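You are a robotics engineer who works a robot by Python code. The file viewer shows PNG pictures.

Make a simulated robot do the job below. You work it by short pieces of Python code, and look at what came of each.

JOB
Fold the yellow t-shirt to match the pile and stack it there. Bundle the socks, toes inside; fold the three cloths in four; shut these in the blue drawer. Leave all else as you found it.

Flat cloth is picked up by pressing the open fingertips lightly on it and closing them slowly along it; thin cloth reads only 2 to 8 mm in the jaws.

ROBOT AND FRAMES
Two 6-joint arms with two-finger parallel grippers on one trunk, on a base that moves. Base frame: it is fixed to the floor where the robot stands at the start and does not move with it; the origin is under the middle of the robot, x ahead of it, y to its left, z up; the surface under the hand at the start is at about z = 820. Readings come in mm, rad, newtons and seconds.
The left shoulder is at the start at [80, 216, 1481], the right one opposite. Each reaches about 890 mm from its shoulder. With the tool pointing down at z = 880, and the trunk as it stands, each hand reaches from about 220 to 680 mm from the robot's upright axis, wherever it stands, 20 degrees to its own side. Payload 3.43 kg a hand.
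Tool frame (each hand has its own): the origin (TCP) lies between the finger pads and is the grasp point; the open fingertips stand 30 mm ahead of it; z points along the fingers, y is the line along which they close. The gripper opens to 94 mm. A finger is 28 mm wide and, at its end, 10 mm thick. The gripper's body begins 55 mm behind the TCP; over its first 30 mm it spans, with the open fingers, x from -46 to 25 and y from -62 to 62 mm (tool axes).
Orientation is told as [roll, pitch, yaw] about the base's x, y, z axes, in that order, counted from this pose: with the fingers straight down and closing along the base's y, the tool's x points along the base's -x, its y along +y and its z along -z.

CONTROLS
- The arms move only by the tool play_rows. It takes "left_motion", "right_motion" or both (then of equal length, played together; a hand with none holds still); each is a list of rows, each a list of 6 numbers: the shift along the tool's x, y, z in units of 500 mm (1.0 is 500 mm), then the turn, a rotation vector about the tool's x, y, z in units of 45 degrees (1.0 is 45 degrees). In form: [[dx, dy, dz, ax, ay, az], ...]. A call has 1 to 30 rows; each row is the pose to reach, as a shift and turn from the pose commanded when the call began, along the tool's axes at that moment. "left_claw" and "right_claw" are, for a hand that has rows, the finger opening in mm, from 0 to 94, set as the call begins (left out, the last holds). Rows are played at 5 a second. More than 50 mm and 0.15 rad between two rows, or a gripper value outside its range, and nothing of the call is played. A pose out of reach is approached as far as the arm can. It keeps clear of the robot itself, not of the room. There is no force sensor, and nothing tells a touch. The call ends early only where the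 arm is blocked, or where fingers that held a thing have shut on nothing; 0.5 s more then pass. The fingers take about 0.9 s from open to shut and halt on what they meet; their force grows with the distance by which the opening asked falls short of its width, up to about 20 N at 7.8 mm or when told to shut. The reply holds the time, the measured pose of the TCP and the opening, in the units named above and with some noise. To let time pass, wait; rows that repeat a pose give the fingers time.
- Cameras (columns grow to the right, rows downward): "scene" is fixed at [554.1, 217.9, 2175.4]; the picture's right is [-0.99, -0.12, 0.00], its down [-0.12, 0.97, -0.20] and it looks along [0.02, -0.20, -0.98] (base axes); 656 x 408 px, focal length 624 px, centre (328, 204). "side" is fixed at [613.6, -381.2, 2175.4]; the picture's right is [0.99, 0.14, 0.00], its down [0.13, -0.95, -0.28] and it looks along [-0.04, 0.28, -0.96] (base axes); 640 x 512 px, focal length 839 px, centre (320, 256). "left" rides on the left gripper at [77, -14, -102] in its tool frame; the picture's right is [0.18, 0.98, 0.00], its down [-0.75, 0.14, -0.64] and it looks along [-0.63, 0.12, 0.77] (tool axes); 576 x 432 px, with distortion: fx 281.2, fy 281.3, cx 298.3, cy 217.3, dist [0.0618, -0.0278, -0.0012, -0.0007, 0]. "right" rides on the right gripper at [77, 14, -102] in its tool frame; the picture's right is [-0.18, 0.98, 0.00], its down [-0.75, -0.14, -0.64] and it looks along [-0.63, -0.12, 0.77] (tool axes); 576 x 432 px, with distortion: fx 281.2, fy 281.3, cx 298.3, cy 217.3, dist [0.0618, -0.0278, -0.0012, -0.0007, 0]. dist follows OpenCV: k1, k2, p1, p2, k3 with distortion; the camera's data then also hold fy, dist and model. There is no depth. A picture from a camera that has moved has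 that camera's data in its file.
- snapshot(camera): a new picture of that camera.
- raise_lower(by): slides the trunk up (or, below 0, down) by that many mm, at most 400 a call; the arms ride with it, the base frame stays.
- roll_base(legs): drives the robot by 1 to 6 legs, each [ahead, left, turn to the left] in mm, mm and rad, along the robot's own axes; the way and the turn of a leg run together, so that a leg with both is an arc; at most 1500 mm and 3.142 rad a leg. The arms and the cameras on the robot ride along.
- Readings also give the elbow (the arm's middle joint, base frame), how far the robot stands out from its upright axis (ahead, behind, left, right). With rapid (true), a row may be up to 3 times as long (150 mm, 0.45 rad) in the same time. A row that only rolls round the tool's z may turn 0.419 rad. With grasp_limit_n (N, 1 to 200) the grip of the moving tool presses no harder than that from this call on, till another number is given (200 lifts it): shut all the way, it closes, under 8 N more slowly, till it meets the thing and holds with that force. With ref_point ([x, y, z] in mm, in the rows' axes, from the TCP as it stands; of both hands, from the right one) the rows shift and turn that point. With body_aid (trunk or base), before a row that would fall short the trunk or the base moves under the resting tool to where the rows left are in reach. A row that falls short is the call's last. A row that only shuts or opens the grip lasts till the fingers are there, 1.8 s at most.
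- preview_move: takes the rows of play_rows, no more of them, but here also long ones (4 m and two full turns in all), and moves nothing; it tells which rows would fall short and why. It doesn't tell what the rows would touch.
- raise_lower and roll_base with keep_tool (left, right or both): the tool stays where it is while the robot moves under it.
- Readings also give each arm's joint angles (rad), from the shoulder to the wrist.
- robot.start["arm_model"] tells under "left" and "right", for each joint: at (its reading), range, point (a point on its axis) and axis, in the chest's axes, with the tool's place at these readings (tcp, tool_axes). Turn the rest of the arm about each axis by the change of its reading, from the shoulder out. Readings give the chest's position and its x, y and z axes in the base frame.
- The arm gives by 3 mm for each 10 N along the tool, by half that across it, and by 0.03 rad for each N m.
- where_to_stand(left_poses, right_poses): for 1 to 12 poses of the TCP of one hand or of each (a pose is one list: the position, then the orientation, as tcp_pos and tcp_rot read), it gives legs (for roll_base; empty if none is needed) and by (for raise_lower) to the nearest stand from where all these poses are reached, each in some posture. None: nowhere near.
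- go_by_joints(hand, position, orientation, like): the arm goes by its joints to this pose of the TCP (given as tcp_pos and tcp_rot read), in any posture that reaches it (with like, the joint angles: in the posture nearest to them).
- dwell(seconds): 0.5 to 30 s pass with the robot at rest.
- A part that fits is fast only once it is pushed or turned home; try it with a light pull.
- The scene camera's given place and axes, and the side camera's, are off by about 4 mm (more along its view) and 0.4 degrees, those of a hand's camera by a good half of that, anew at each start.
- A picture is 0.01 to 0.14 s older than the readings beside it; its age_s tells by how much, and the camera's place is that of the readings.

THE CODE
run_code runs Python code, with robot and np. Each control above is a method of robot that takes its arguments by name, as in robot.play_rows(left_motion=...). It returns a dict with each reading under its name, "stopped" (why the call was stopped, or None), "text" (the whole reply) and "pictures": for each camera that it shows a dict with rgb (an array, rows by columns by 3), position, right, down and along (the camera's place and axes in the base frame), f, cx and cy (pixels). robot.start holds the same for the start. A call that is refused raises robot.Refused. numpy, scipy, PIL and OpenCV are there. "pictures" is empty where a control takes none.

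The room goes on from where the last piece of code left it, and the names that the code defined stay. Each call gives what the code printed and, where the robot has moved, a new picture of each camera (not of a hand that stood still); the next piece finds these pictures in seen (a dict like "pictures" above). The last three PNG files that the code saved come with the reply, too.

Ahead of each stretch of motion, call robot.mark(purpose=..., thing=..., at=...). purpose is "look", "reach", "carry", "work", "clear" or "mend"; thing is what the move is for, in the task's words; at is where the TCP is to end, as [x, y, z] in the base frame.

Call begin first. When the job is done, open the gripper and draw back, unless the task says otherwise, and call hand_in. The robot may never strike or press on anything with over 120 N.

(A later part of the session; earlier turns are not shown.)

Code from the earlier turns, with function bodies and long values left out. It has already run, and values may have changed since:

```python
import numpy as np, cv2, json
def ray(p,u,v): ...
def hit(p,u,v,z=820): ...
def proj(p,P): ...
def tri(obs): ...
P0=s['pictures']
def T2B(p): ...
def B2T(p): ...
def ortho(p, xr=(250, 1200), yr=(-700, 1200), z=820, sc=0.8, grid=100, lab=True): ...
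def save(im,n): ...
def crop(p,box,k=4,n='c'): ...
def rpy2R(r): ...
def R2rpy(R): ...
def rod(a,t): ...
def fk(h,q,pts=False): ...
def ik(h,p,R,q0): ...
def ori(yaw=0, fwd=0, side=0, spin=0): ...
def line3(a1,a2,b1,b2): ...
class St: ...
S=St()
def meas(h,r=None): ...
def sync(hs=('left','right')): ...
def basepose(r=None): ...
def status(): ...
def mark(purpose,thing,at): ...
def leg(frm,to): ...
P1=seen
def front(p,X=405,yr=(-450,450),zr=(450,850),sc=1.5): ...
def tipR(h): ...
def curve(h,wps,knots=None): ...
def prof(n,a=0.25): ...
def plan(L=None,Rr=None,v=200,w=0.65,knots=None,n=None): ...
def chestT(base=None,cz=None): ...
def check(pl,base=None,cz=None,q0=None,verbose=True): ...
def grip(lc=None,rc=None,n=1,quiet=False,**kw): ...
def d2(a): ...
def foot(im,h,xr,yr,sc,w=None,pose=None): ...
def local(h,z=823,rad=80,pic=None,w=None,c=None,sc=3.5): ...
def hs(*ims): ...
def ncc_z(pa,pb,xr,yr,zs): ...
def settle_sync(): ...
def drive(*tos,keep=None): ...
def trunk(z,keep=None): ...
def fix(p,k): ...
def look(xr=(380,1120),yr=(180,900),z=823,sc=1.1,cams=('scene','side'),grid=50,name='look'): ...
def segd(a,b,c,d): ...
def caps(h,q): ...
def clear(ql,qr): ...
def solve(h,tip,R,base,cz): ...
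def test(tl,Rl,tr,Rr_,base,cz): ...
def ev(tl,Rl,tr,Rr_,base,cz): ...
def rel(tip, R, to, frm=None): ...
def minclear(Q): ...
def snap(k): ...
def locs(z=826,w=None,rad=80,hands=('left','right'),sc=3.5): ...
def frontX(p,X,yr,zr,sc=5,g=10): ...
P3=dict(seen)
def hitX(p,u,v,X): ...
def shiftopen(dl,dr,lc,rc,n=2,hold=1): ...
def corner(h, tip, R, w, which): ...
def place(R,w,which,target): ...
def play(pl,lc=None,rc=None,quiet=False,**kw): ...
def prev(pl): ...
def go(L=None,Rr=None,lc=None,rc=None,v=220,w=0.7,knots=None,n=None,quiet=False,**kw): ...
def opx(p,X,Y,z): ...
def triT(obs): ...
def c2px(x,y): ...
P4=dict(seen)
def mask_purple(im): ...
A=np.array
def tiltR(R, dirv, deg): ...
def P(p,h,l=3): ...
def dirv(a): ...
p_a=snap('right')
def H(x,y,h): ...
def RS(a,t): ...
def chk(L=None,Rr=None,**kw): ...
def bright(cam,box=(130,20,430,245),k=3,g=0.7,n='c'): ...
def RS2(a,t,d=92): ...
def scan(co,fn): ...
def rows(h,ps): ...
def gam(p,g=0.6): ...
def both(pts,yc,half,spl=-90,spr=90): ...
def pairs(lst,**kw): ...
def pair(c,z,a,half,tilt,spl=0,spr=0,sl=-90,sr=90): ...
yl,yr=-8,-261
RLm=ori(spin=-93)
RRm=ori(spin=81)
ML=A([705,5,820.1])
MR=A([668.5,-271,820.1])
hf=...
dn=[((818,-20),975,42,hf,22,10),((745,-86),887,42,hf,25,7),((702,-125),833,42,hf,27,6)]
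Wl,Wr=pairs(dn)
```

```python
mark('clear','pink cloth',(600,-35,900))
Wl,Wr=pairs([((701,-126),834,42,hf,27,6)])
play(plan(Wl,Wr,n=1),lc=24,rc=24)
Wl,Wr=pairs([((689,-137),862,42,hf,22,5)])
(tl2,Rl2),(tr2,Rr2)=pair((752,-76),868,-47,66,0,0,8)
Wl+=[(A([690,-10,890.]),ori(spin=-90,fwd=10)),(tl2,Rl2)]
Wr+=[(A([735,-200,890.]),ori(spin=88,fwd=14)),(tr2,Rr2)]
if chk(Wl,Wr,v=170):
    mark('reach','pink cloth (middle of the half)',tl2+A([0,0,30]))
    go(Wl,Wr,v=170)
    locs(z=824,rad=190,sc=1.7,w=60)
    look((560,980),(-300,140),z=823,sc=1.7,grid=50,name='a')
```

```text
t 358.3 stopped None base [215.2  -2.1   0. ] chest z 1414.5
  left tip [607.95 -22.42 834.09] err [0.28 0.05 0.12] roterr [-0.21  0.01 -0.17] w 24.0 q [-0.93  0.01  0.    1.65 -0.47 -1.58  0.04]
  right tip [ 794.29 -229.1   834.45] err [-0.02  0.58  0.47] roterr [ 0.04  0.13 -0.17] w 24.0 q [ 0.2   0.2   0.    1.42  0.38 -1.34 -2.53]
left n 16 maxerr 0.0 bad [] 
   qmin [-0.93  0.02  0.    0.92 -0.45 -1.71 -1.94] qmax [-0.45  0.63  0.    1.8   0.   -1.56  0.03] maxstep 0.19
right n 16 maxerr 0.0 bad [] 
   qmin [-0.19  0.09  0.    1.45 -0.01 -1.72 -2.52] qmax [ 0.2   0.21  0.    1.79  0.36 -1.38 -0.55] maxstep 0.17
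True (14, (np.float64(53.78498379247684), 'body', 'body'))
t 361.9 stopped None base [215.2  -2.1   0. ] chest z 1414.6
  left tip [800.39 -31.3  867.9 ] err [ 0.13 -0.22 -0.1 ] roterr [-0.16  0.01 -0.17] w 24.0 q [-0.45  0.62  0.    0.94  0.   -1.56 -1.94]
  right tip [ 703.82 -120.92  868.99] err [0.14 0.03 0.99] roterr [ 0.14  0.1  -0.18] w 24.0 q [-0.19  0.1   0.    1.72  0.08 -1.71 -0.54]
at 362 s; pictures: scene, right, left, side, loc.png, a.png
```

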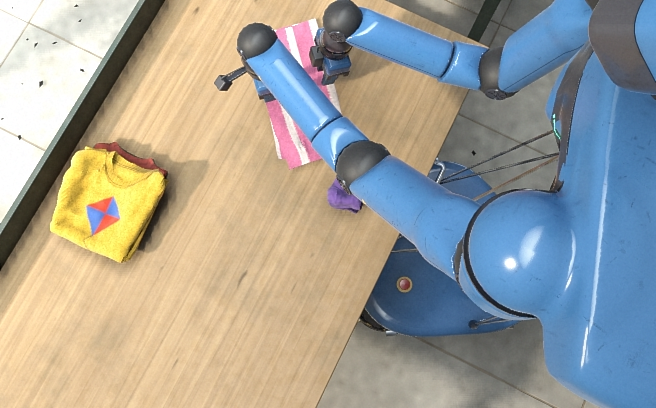

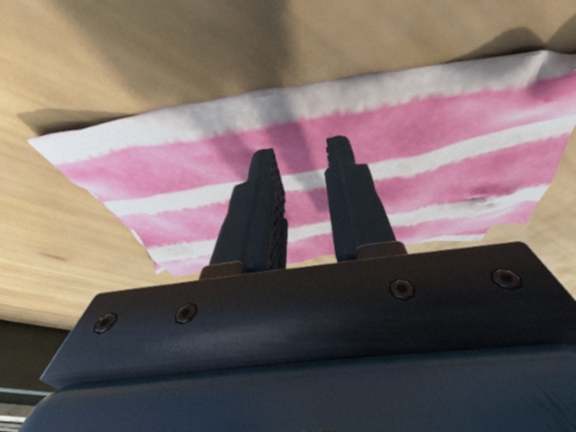

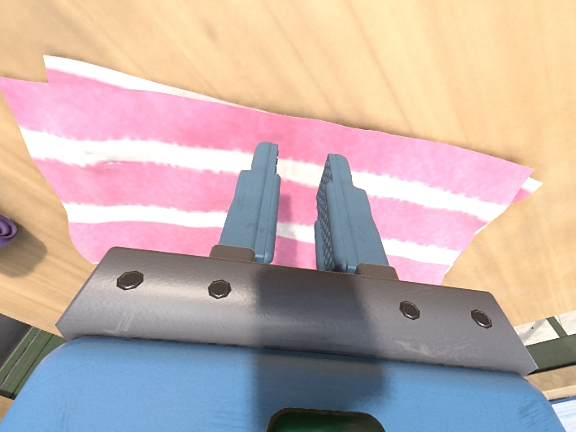

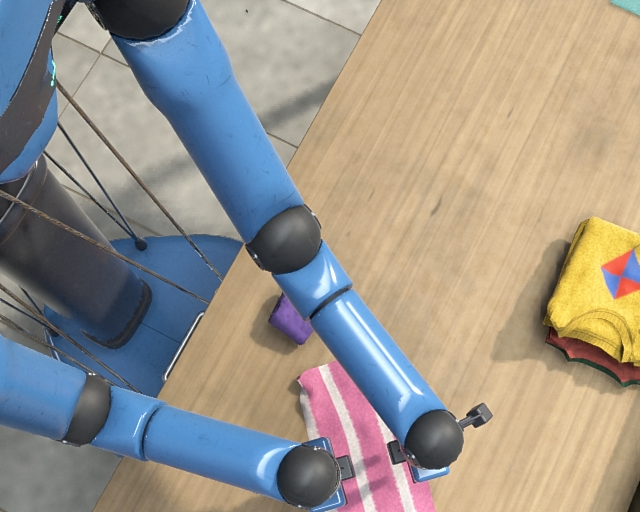

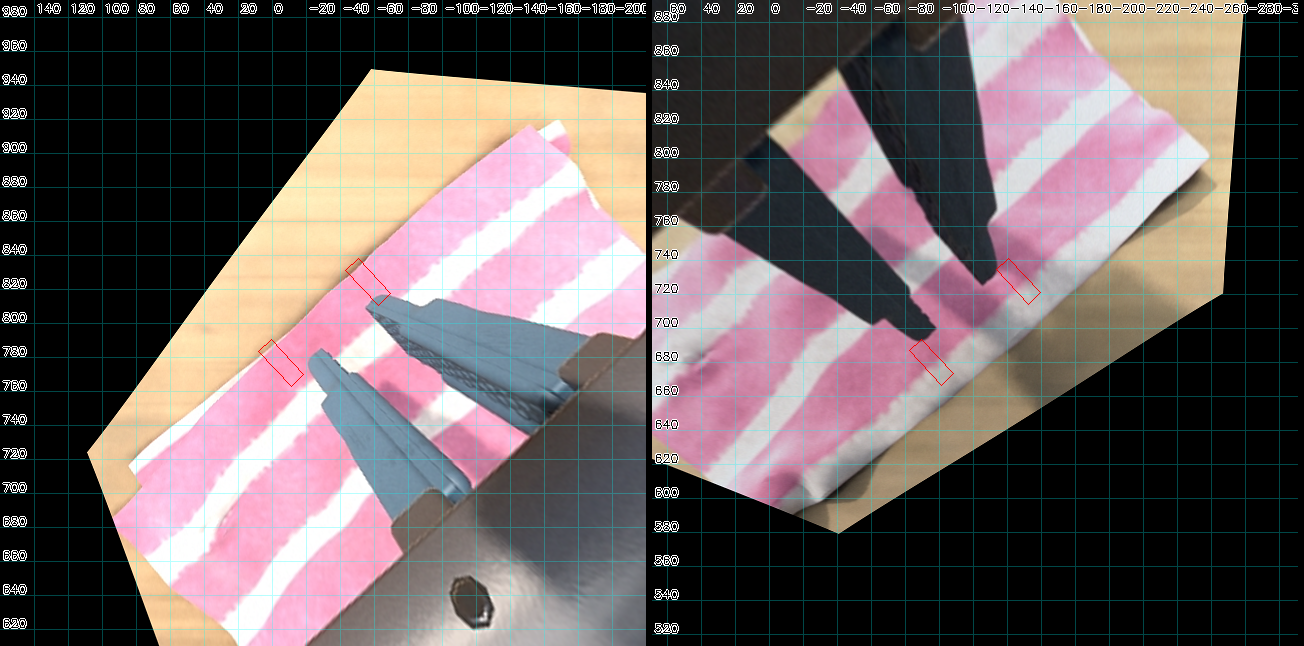

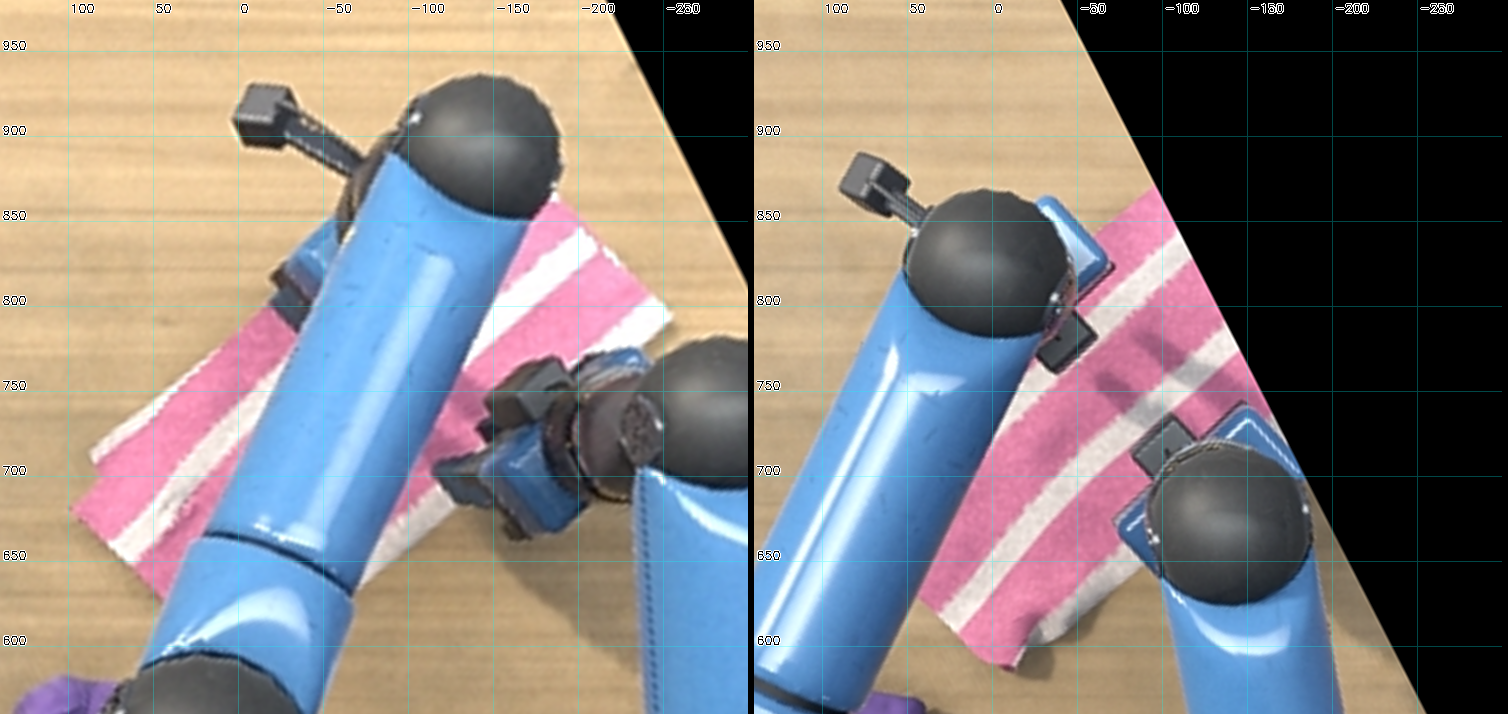

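```python
e2=dirv(42.5)
MR=A([703.7,-120.9,822.7])+e2*3; ML=A([800.3,-31.1,820.0])+e2*3
go([(ML+A([0,0,32]),Rl2)],[(MR+A([0,0,20]),Rr2),(MR,Rr2)],lc=72,rc=50,v=70)
grip(None,0,grasp_limit_n=7.6)
mark('work','pink cloth (second fold)',MR+A([0,0,60]))
go(None,[(MR+e2*3+A([0,0,30]),Rr2)],rc=0,v=70,grasp_limit_n=200)
bright('left',box=(100,40,520,300),k=2,g=1.3)
```

```text
t 363.1 stopped None base [215.2  -2.1   0. ] chest z 1414.6
  left tip [802.71 -29.74 851.7 ] err [ 0.2  -0.58 -0.3 ] roterr [-0.16  0.01 -0.17] w 71.6 q [-0.45  0.64  0.    0.85  0.   -1.5  -1.95]
  right tip [ 706.41 -118.64  823.49] err [0.54 0.17 0.79] roterr [ 0.14  0.1  -0.18] w 50.0 q [-0.2   0.1   0.    1.58  0.07 -1.56 -0.55]
t 367.0 stopped None base [215.2  -2.1   0. ] chest z 1414.5
  left tip [802.74 -29.84 851.7 ] err [ 0.24 -0.68 -0.3 ] roterr [-0.16  0.01 -0.17] w 71.6 q [-0.45  0.64  0.    0.85  0.   -1.5  -1.95]
  right tip [ 706.23 -118.94  823.38] err [0.39 0.01 0.69] roterr [-0.14  0.15 -0.09] w 3.6 q [-0.2   0.1   0.    1.58  0.07 -1.57 -0.55]
t 368.1 stopped None base [215.2  -2.1   0. ] chest z 1414.5
  left tip [802.84 -29.8  851.6 ] err [ 0.33 -0.65 -0.4 ] roterr [-0.16  0.01 -0.17] w 71.6 q [-0.45  0.64  0.    0.85  0.   -1.5  -1.95]
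  right tip [ 708.1  -117.3   853.21] err [-0.14 -0.47  0.49] roterr [ 0.05 -0.22 -0.11] w 3.2 q [-0.2   0.11  0.    1.67  0.07 -1.65 -0.54]
at 368 s; pictures: scene, right, left, side, c.png
```

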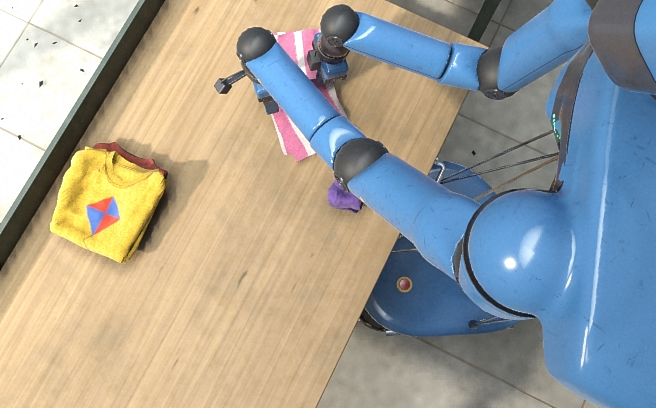

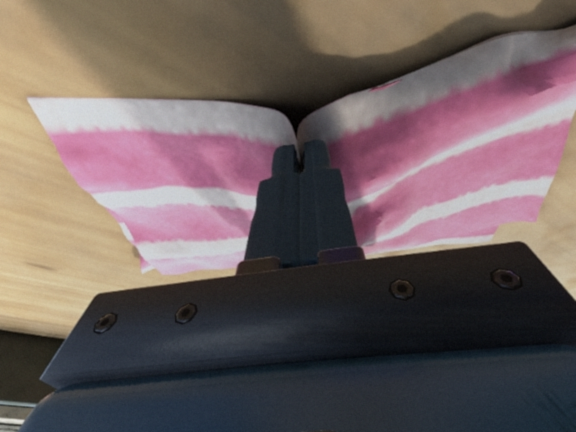

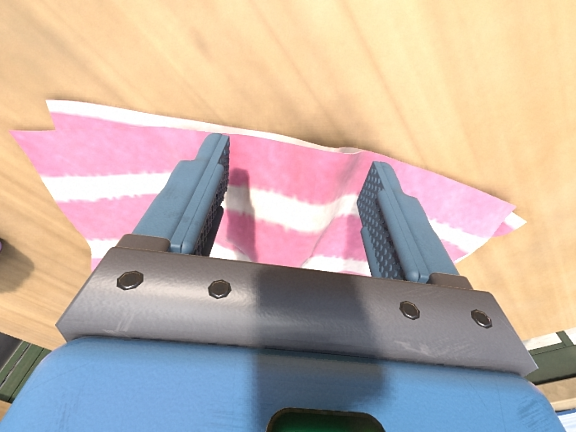

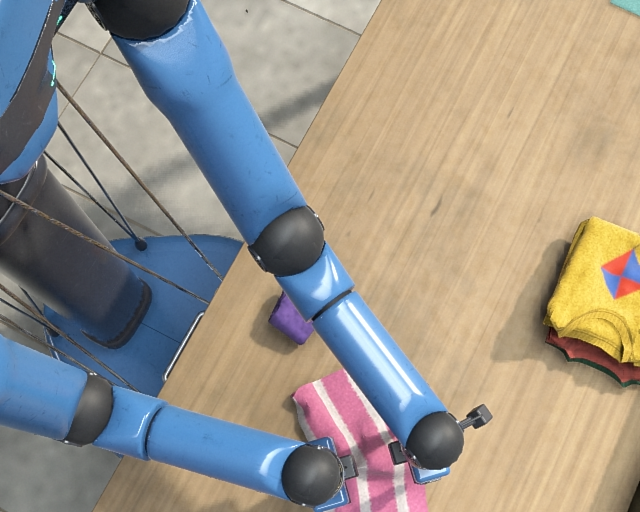

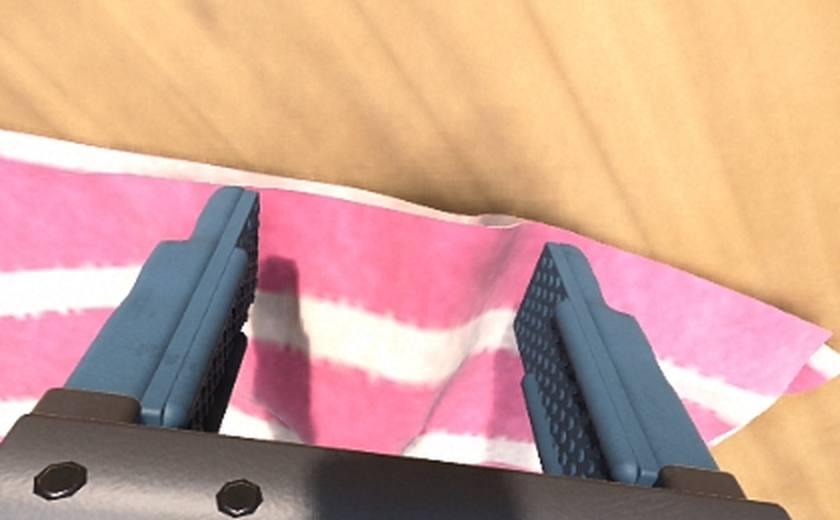

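```python
locs(z=824,rad=175,hands=('left',),sc=2.8)
```

```text
at 368 s; pictures: loc.png
```

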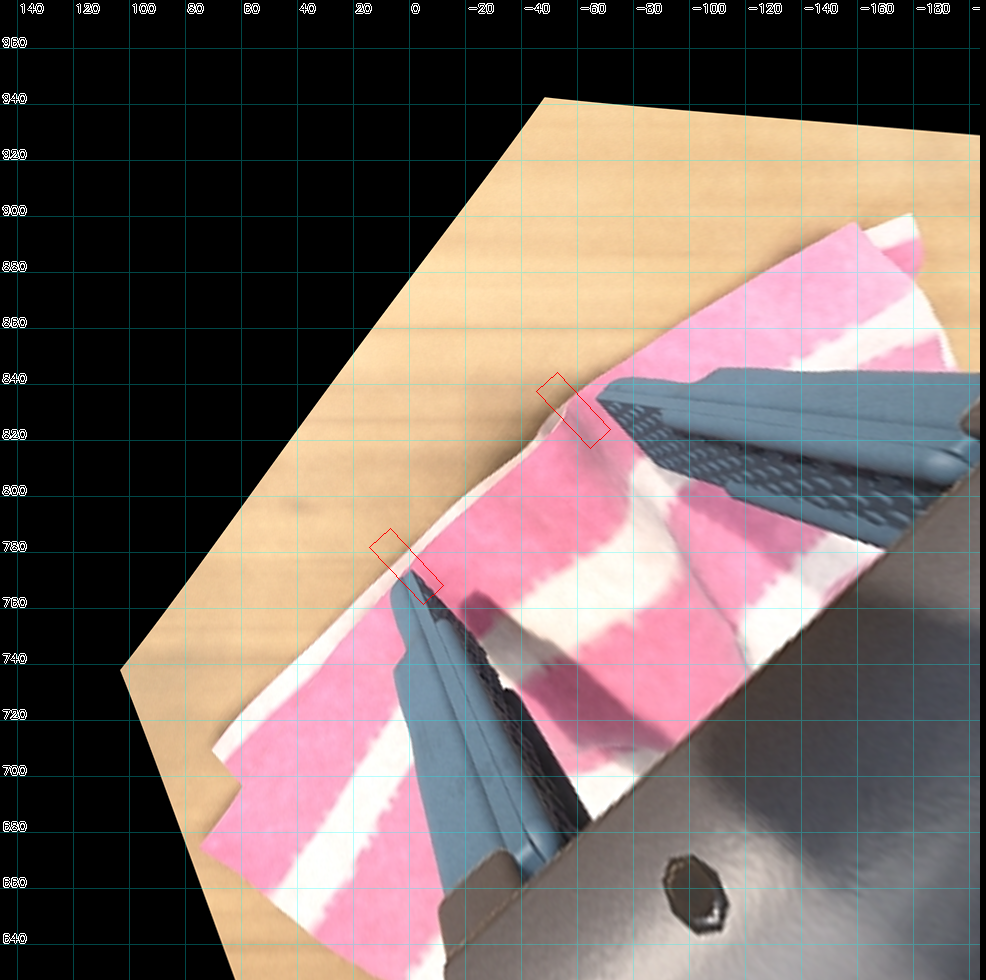

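```python
ML=A([805,-37.7,820.3])
go([(ML+A([0,0,18]),Rl2),(ML,Rl2)],None,v=60)
l0=snap('left')
grip(0,None,grasp_limit_n=7.7)
bright('left',box=(230,100,400,200),k=6,g=1.5,n='c')
```

```text
t 369.2 stopped None base [215.2  -2.1   0. ] chest z 1414.7
  left tip [805.25 -38.45 822.5 ] err [ 0.22 -0.62  2.2 ] roterr [-0.25 -0.07 -0.17] w 71.6 q [-0.46  0.72  0.    0.62  0.   -1.33 -1.94]
  right tip [ 707.71 -117.15  853.52] err [-0.61 -0.32  0.79] roterr [ 0.04 -0.38 -0.13] w 3.2 q [-0.2   0.11  0.    1.67  0.07 -1.65 -0.54]
t 373.2 stopped None base [215.2  -2.1   0. ] chest z 1414.6
  left tip [805.33 -38.29 822.4 ] err [ 0.18 -0.52  2.1 ] roterr [-0.13 -0.28 -0.12] w 16.0 q [-0.46  0.71  0.    0.63  0.   -1.34 -1.93]
  right tip [ 707.88 -117.27  853.41] err [-0.36 -0.44  0.69] roterr [ 0.05 -0.22 -0.11] w 3.2 q [-0.2   0.11  0.    1.67  0.07 -1.65 -0.54]
at 373 s; pictures: scene, left, side, c.png
```

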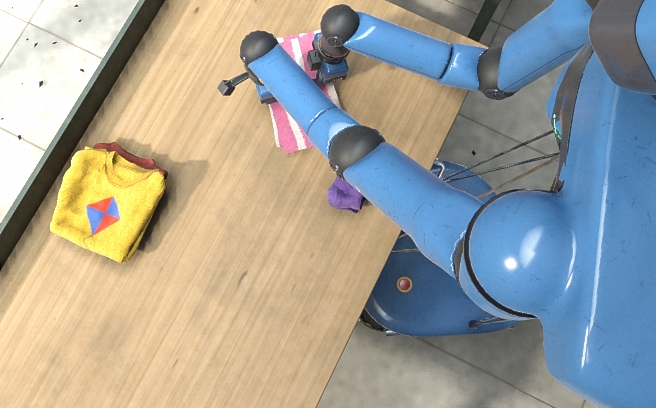

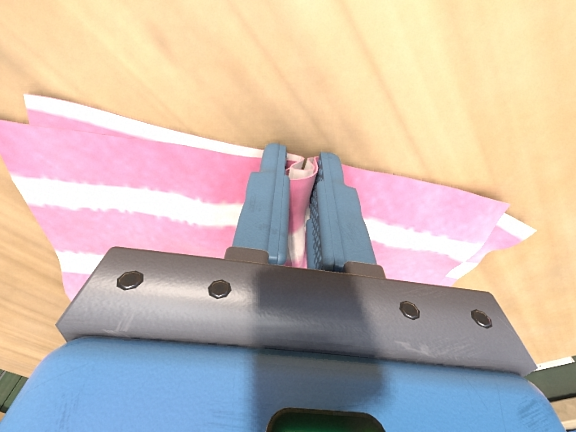

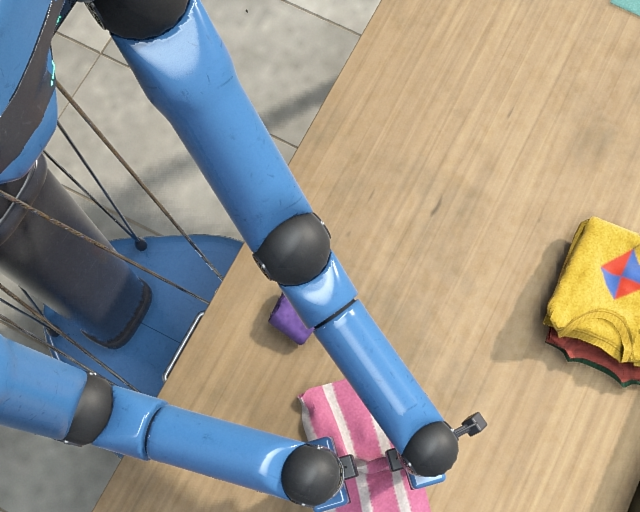

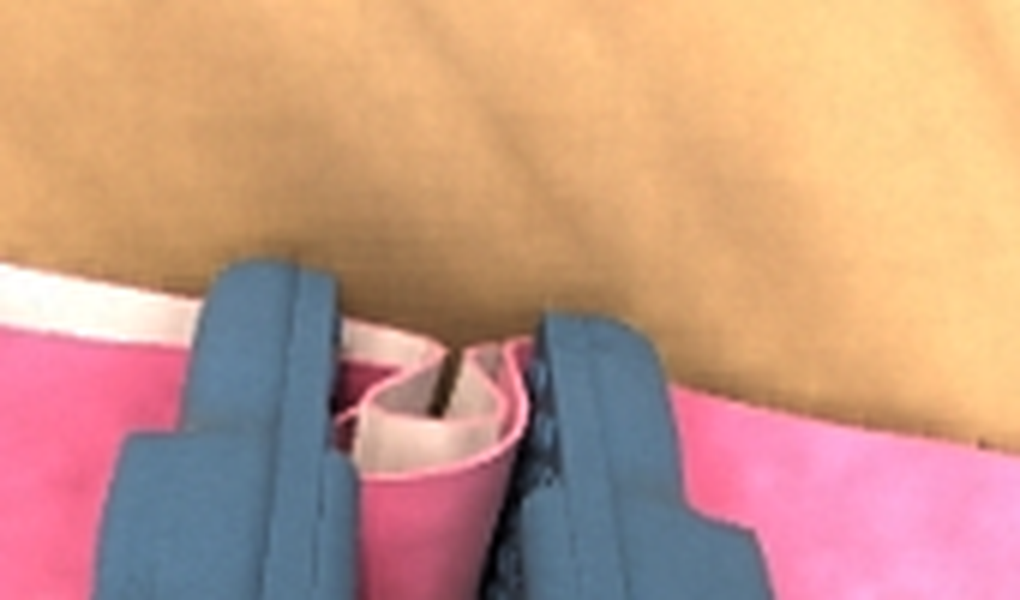

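```python
grip(0,0,grasp_limit_n=200)
def dz(W,d): return [(t+A([0,0,d]),R) for t,R in W]
up=[((756,-77.5),875,-49.5,63,1,0,9),((756,-80),940,-46,63.5,8,0,11),((754,-110),992,-35,63.5,15,2,12),((738,-170),996,-20,63.5,19,6,10)]
Wl,Wr=pairs(up); Wl=dz(Wl,-9)
if chk(Wl,Wr,v=150):
    mark('work','pink cloth (second fold)',Wl[-1][0]+A([0,0,30]))
    go(Wl,Wr,v=130)
    bright('left',box=(170,0,400,270),k=3,g=0.9,n='c')
```

```text
t 374.0 stopped None base [215.2  -2.1   0. ] chest z 1414.6
  left tip [805.52 -38.53 822.4 ] err [ 0.57 -0.71  2.1 ] roterr [-0.24  0.09 -0.12] w 14.8 q [-0.46  0.72  0.    0.61  0.01 -1.33 -1.94]
  right tip [ 707.87 -117.2   853.41] err [-0.39 -0.35  0.69] roterr [ 0.01 -0.26 -0.12] w 3.2 q [-0.2   0.11  0.    1.67  0.07 -1.65 -0.54]
left n 11 maxerr 0.0 bad [] 
   qmin [-0.6   0.43  0.    0.67  0.   -1.75 -1.98] qmax [-0.44  0.71  0.    1.6   0.07 -1.37 -1.33] maxstep 0.16
right n 11 maxerr 0.0 bad [] 
   qmin [-0.23  0.06  0.    1.69 -0.03 -1.87 -1.29] qmax [ 0.07  0.11  0.    2.14  0.08 -1.67 -0.5 ] maxstep 0.15
True (0, (np.float64(48.15410607915766), 'hand', 'body'))
t 377.2 stopped None base [215.2  -2.1   0. ] chest z 1414.5
  left tip [ 760.21 -110.91  986.79] err [ 0.57 -0.49 -0.21] roterr [-0.19  0.15  0.04] w 14.4 q [-0.6   0.43  0.    1.6   0.02 -1.68 -1.33]
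  right tip [ 716.54 -229.02  996.39] err [0.19 0.75 0.37] roterr [-0.22 -0.15  0.07] w 3.2 q [ 0.07  0.06  0.    2.15  0.08 -1.84 -1.29]
at 378 s; pictures: scene, right, left, side, c.png
```

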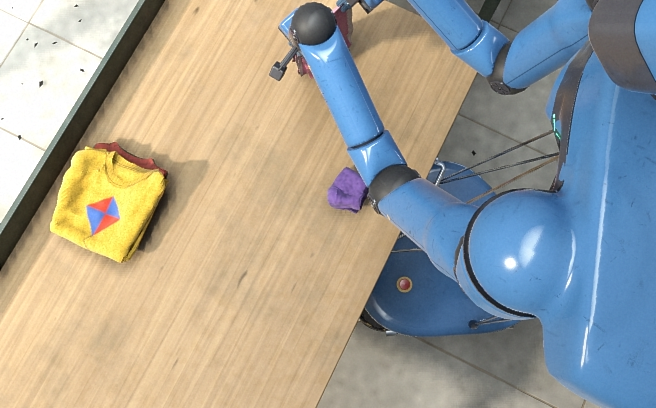

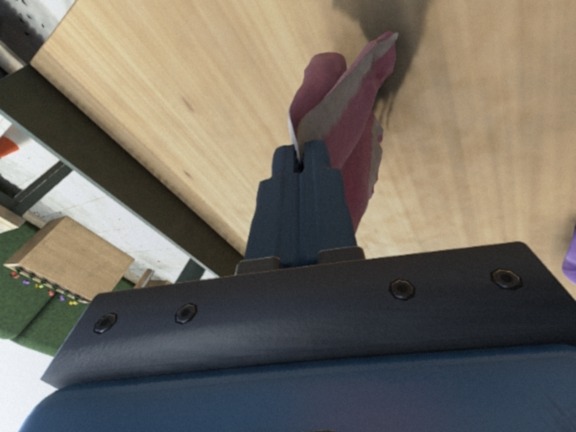

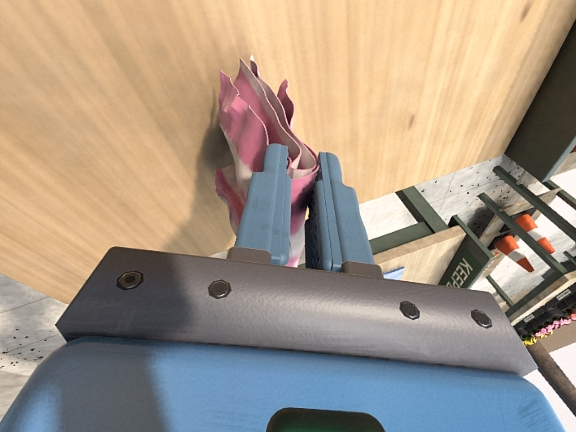

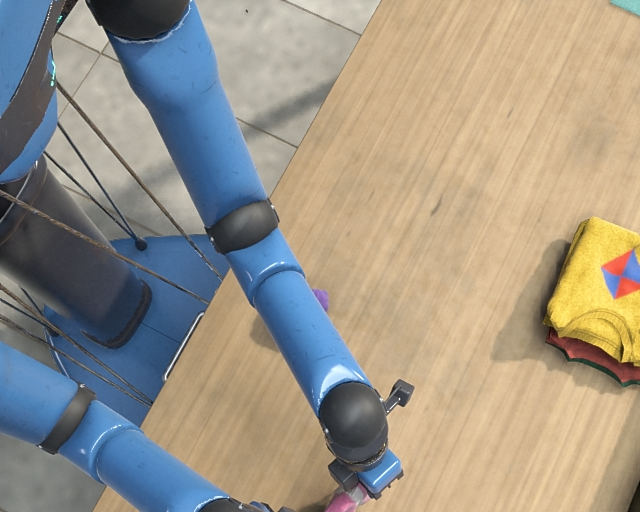

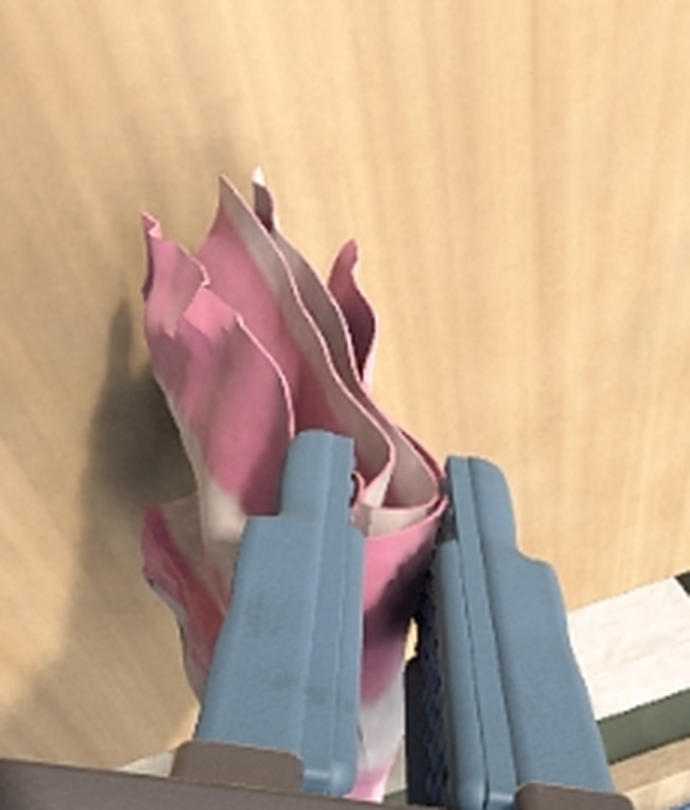

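```python
dn=[((710,-160),968,-20,63.5,20,6,10),((628,-130),886,-20,63.5,24,6,8),((572,-110),837,-20,63.5,27,6,6)]
Wl,Wr=pairs(dn); Wl=[(t+A([0,0,d])+dirv(-20)*s,R) for (t,R),d,s in zip(Wl,(-9,-6,1),(0,3,9))]
if chk(Wl,Wr,v=130):
    mark('work','pink cloth (second fold)',Wl[-1][0]+A([0,0,27]))
    go(Wl,Wr,v=120)
    look((480,820),(-300,60),z=826,sc=2,grid=50,name='a')
```

```text
left n 12 maxerr 0.0 bad [] 
   qmin [-0.77 -0.16  0.    1.61 -0.09 -1.67 -1.33] qmax [-0.6   0.41  0.    1.83  0.02 -1.2  -1.17] maxstep 0.06
right n 12 maxerr 0.0 bad [] 
   qmin [-0.39 -0.55  0.    2.11 -0.25 -1.82 -1.28] qmax [ 0.07  0.04  0.    2.2   0.08 -1.14 -0.8 ] maxstep 0.09
True (11, (np.float64(56.06440737228843), 'body', 'body'))
t 381.1 stopped None base [215.2  -2.1   0. ] chest z 1414.5
  left tip [602.05 -53.99 838.18] err [-0.08 -0.63  0.22] roterr [0.07 0.12 0.12] w 14.4 q [-0.77 -0.16  0.    1.83 -0.1  -1.2  -1.16]
  right tip [ 549.9  -170.15  836.88] err [-0.34 -0.59 -0.08] roterr [0.08 0.12 0.27] w 3.2 q [-0.39 -0.56  0.    2.11 -0.25 -1.14 -0.8 ]
at 382 s; pictures: scene, right, left, side, a.png
```

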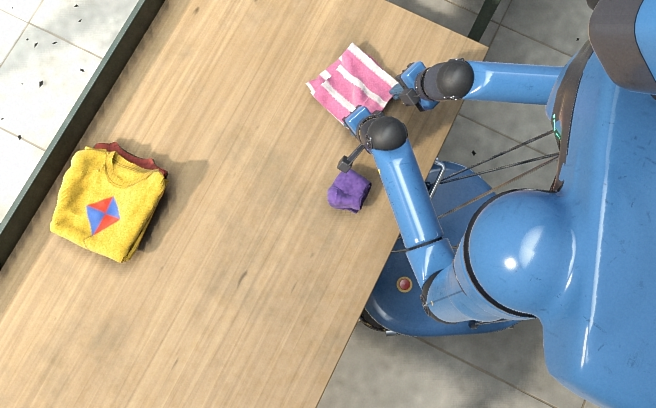

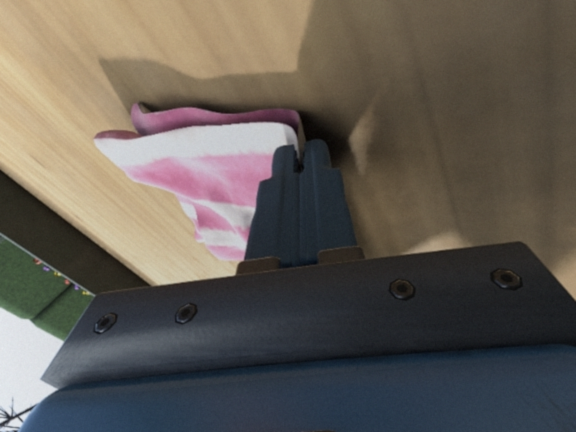

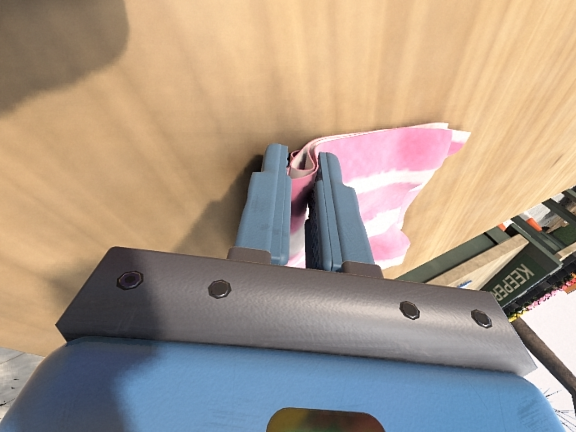

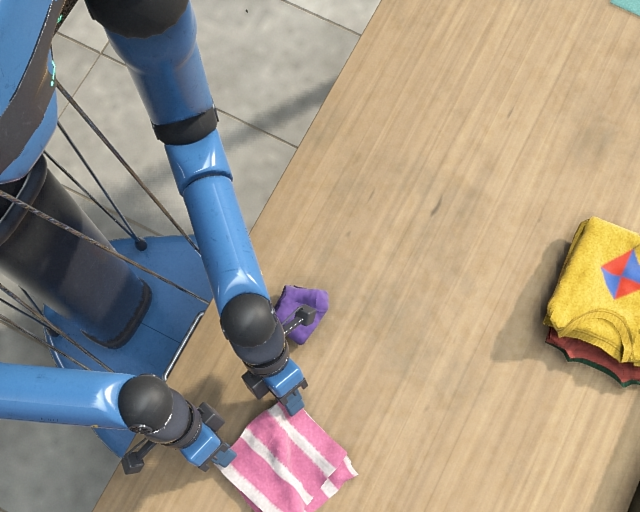

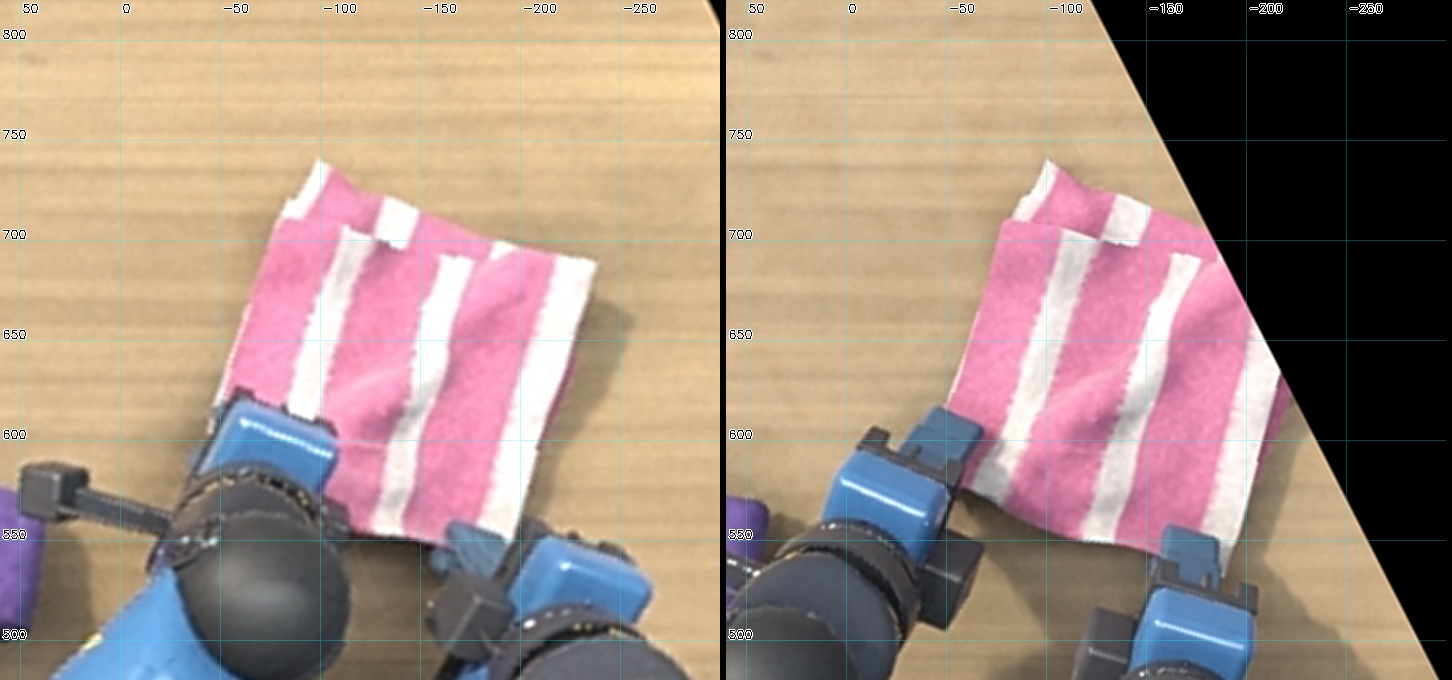

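```python
mark('clear','pink cloth',(585,-20,930))
tl,Rl0=tipR('left'); tr,Rr0=tipR('right')
play(plan([(tl+A([0,0,2]),Rl0)],[(tr+A([0,0,0.5]),Rr0)],n=1),lc=36,rc=24)
Wl=[(tl-dirv(-20)*22+A([0,0,38]),tiltR(Rl0,dirv(-20),8)),(A([560,60,915.]),ori(spin=-95,fwd=14))]
Wr=[(tr-dirv(-20)*15+A([0,0,32]),tiltR(Rr0,dirv(-20),8)),(A([530,-260,915.]),ori(spin=80,fwd=12))]
if chk(Wl,Wr,v=140):
    go(Wl,Wr,v=140)
    look((480,820),(-300,60),z=828,sc=2,grid=50,name='a')
```

```text
t 382.5 stopped None base [215.2  -2.1   0. ] chest z 1414.5
  left tip [602.39 -54.04 840.17] err [ 0.27 -0.72  0.22] roterr [0.14 0.15 0.12] w 35.6 q [-0.77 -0.16  0.    1.84 -0.1  -1.21 -1.16]
  right tip [ 550.28 -170.09  837.99] err [ 0.04 -0.45  0.52] roterr [ 0.19  0.09 -0.25] w 24.0 q [-0.39 -0.56  0.    2.12 -0.25 -1.15 -0.79]
left n 8 maxerr 0.0 bad [] 
   qmin [-0.77 -0.23  0.    1.87 -0.15 -1.77 -1.18] qmax [-0.64 -0.13  0.    2.2  -0.05 -1.28 -1.05] maxstep 0.14
right n 8 maxerr 0.0 bad [] 
   qmin [-0.39 -0.55  0.    2.15 -0.22 -1.72 -1.61] qmax [ 0.22 -0.44  0.    2.36  0.05 -1.21 -0.82] maxstep 0.17
True (0, (np.float64(53.42473561033947), 'body', 'body'))
t 384.7 stopped None base [215.2  -2.1   0. ] chest z 1414.5
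  left tip [560.32  59.53 915.16] err [ 0.45 -0.41  0.19] roterr [-0.1   0.26 -0.03] w 35.6 q [-0.64 -0.24  0.    2.21 -0.14 -1.77 -1.06]
  right tip [ 530.35 -260.07  915.15] err [ 0.36 -0.09  0.16] roterr [ 0.05  0.01 -0.12] w 24.0 q [ 0.23 -0.44  0.    2.36  0.05 -1.72 -1.61]
at 385 s; pictures: scene, right, left, side, a.png
```

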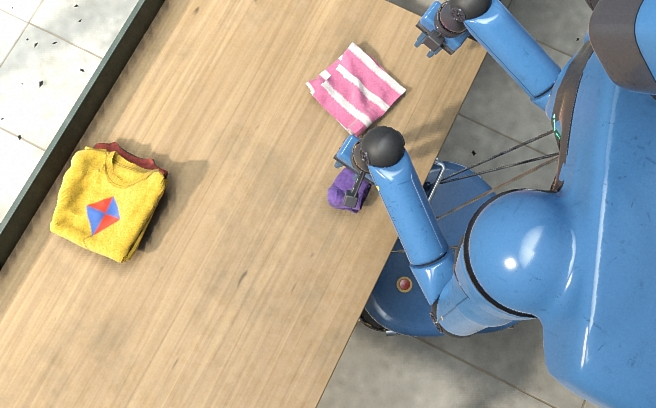

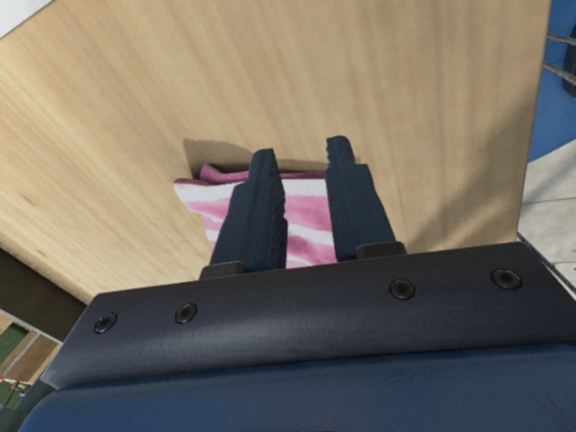

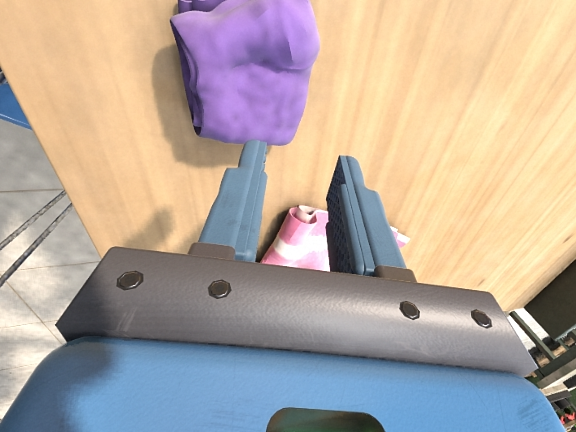

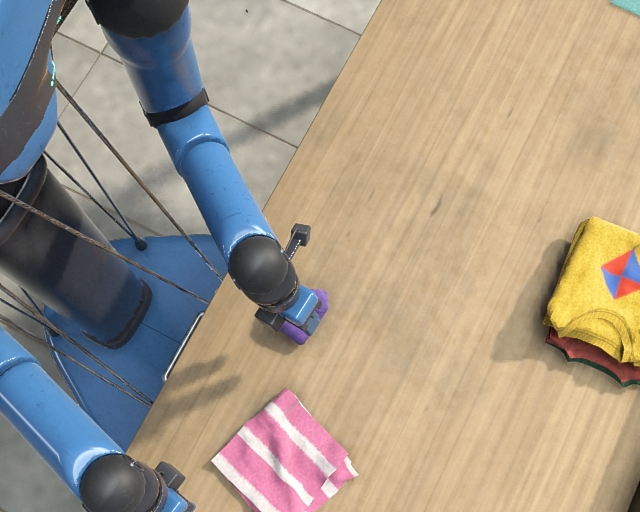

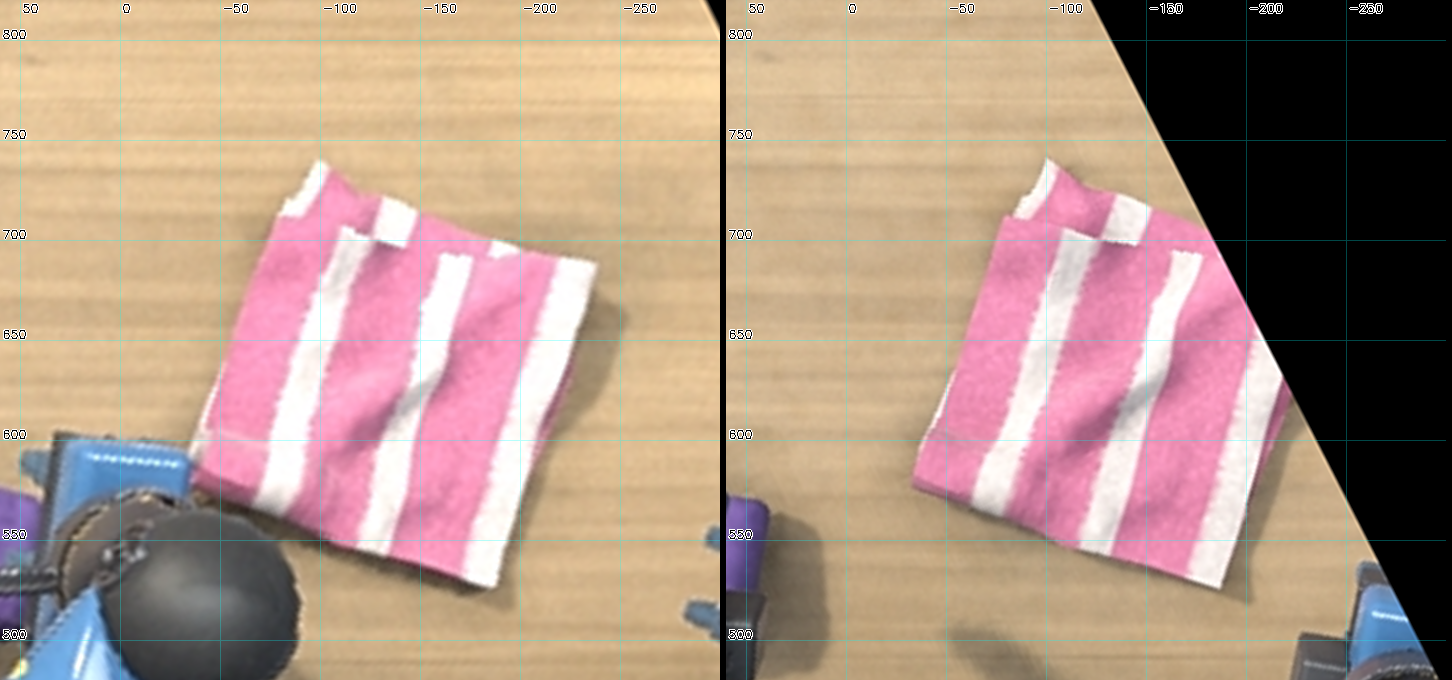

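```python
bright('left',box=(250,185,420,280),k=6,g=1.1,n='c')
bright('right',box=(160,140,360,275),k=5,g=0.7,n='d')
bright('side',box=(205,380,365,512),k=6,g=1.0,n='e')
```

```text
at 385 s; pictures: c.png, d.png, e.png
```

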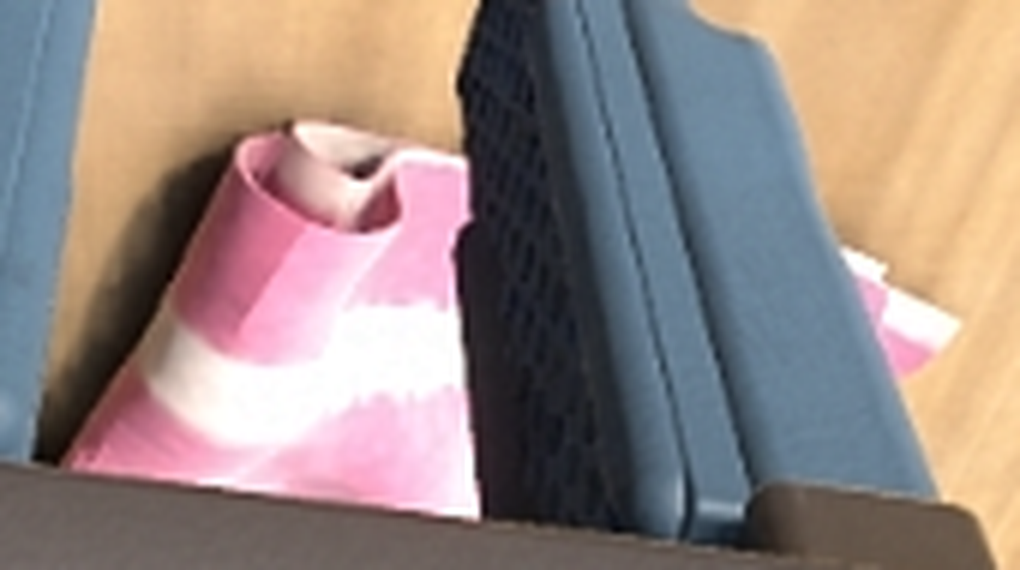

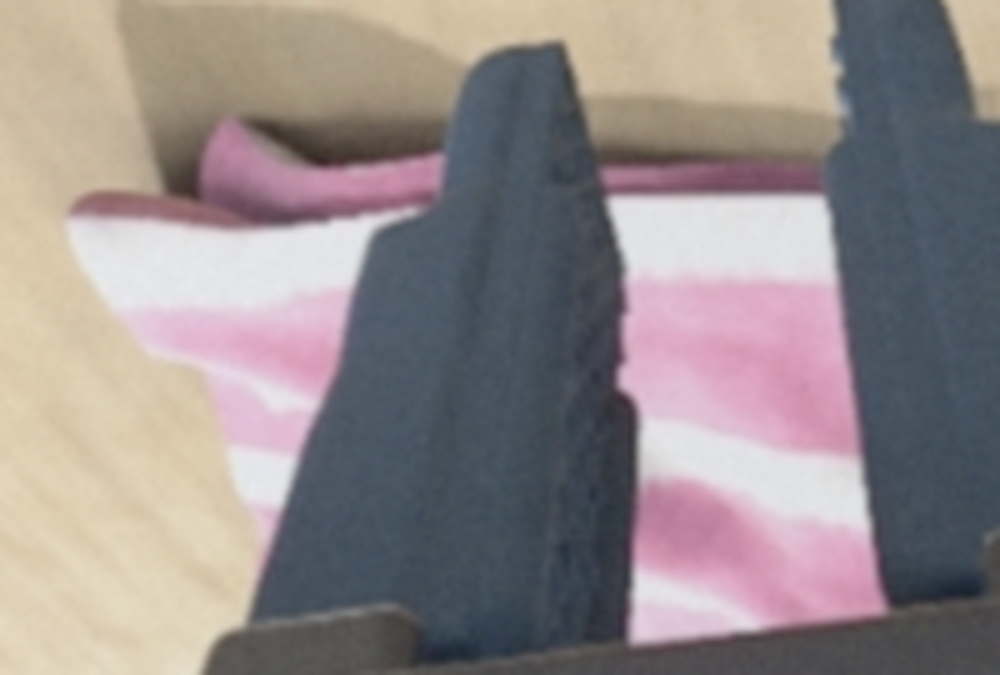

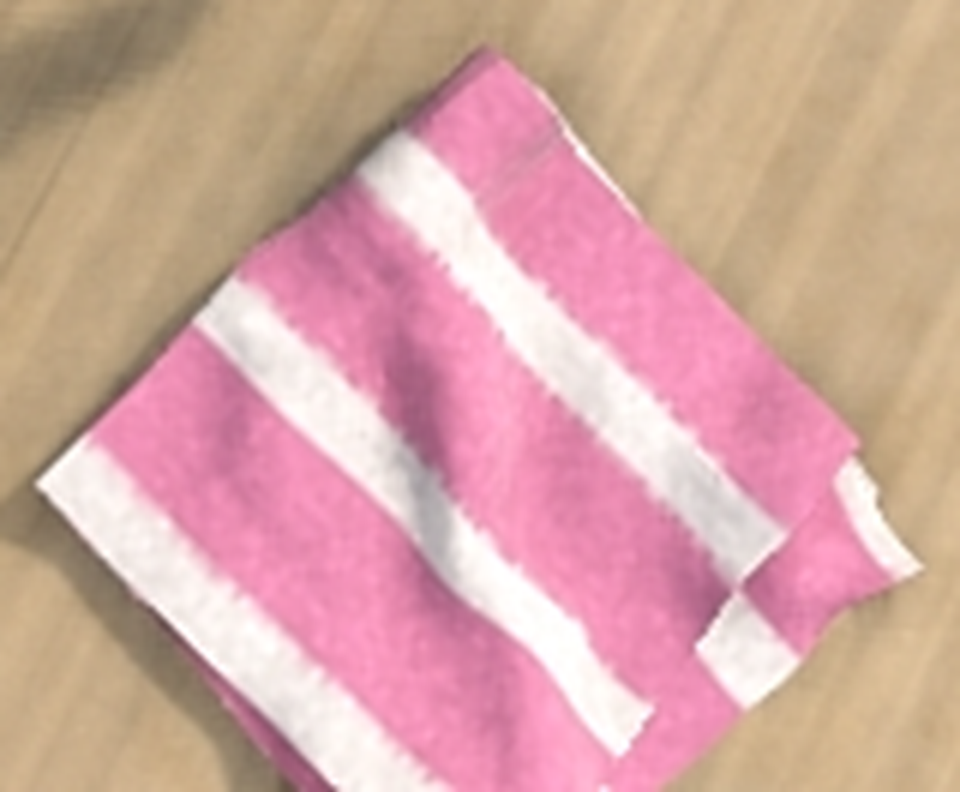

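```python
print(len(S.log))
for nm,PP in [('P0',P0),('P1',P1),('P3',P3),('P4',P4)]:
    pass
a=ortho(P0['scene'],(-700,500),(-600,900),z=0,sc=0.45,grid=100)
b=ortho(snap('side'),(-700,500),(-600,900),z=0,sc=0.45,grid=100)
save(hs(np.array(a),np.array(b)),'a')
a=ortho(P4['scene'],(-700,500),(-600,900),z=0,sc=0.45,grid=100)
b=ortho(P4['side'],(-700,500),(-600,900),z=0,sc=0.45,grid=100)
save(hs(np.array(a),np.array(b)),'b')
save(hs(P4['scene']['rgb'],p_a['rgb']),'c')
```

```text
134
at 385 s; pictures: a.png, b.png, c.png
```

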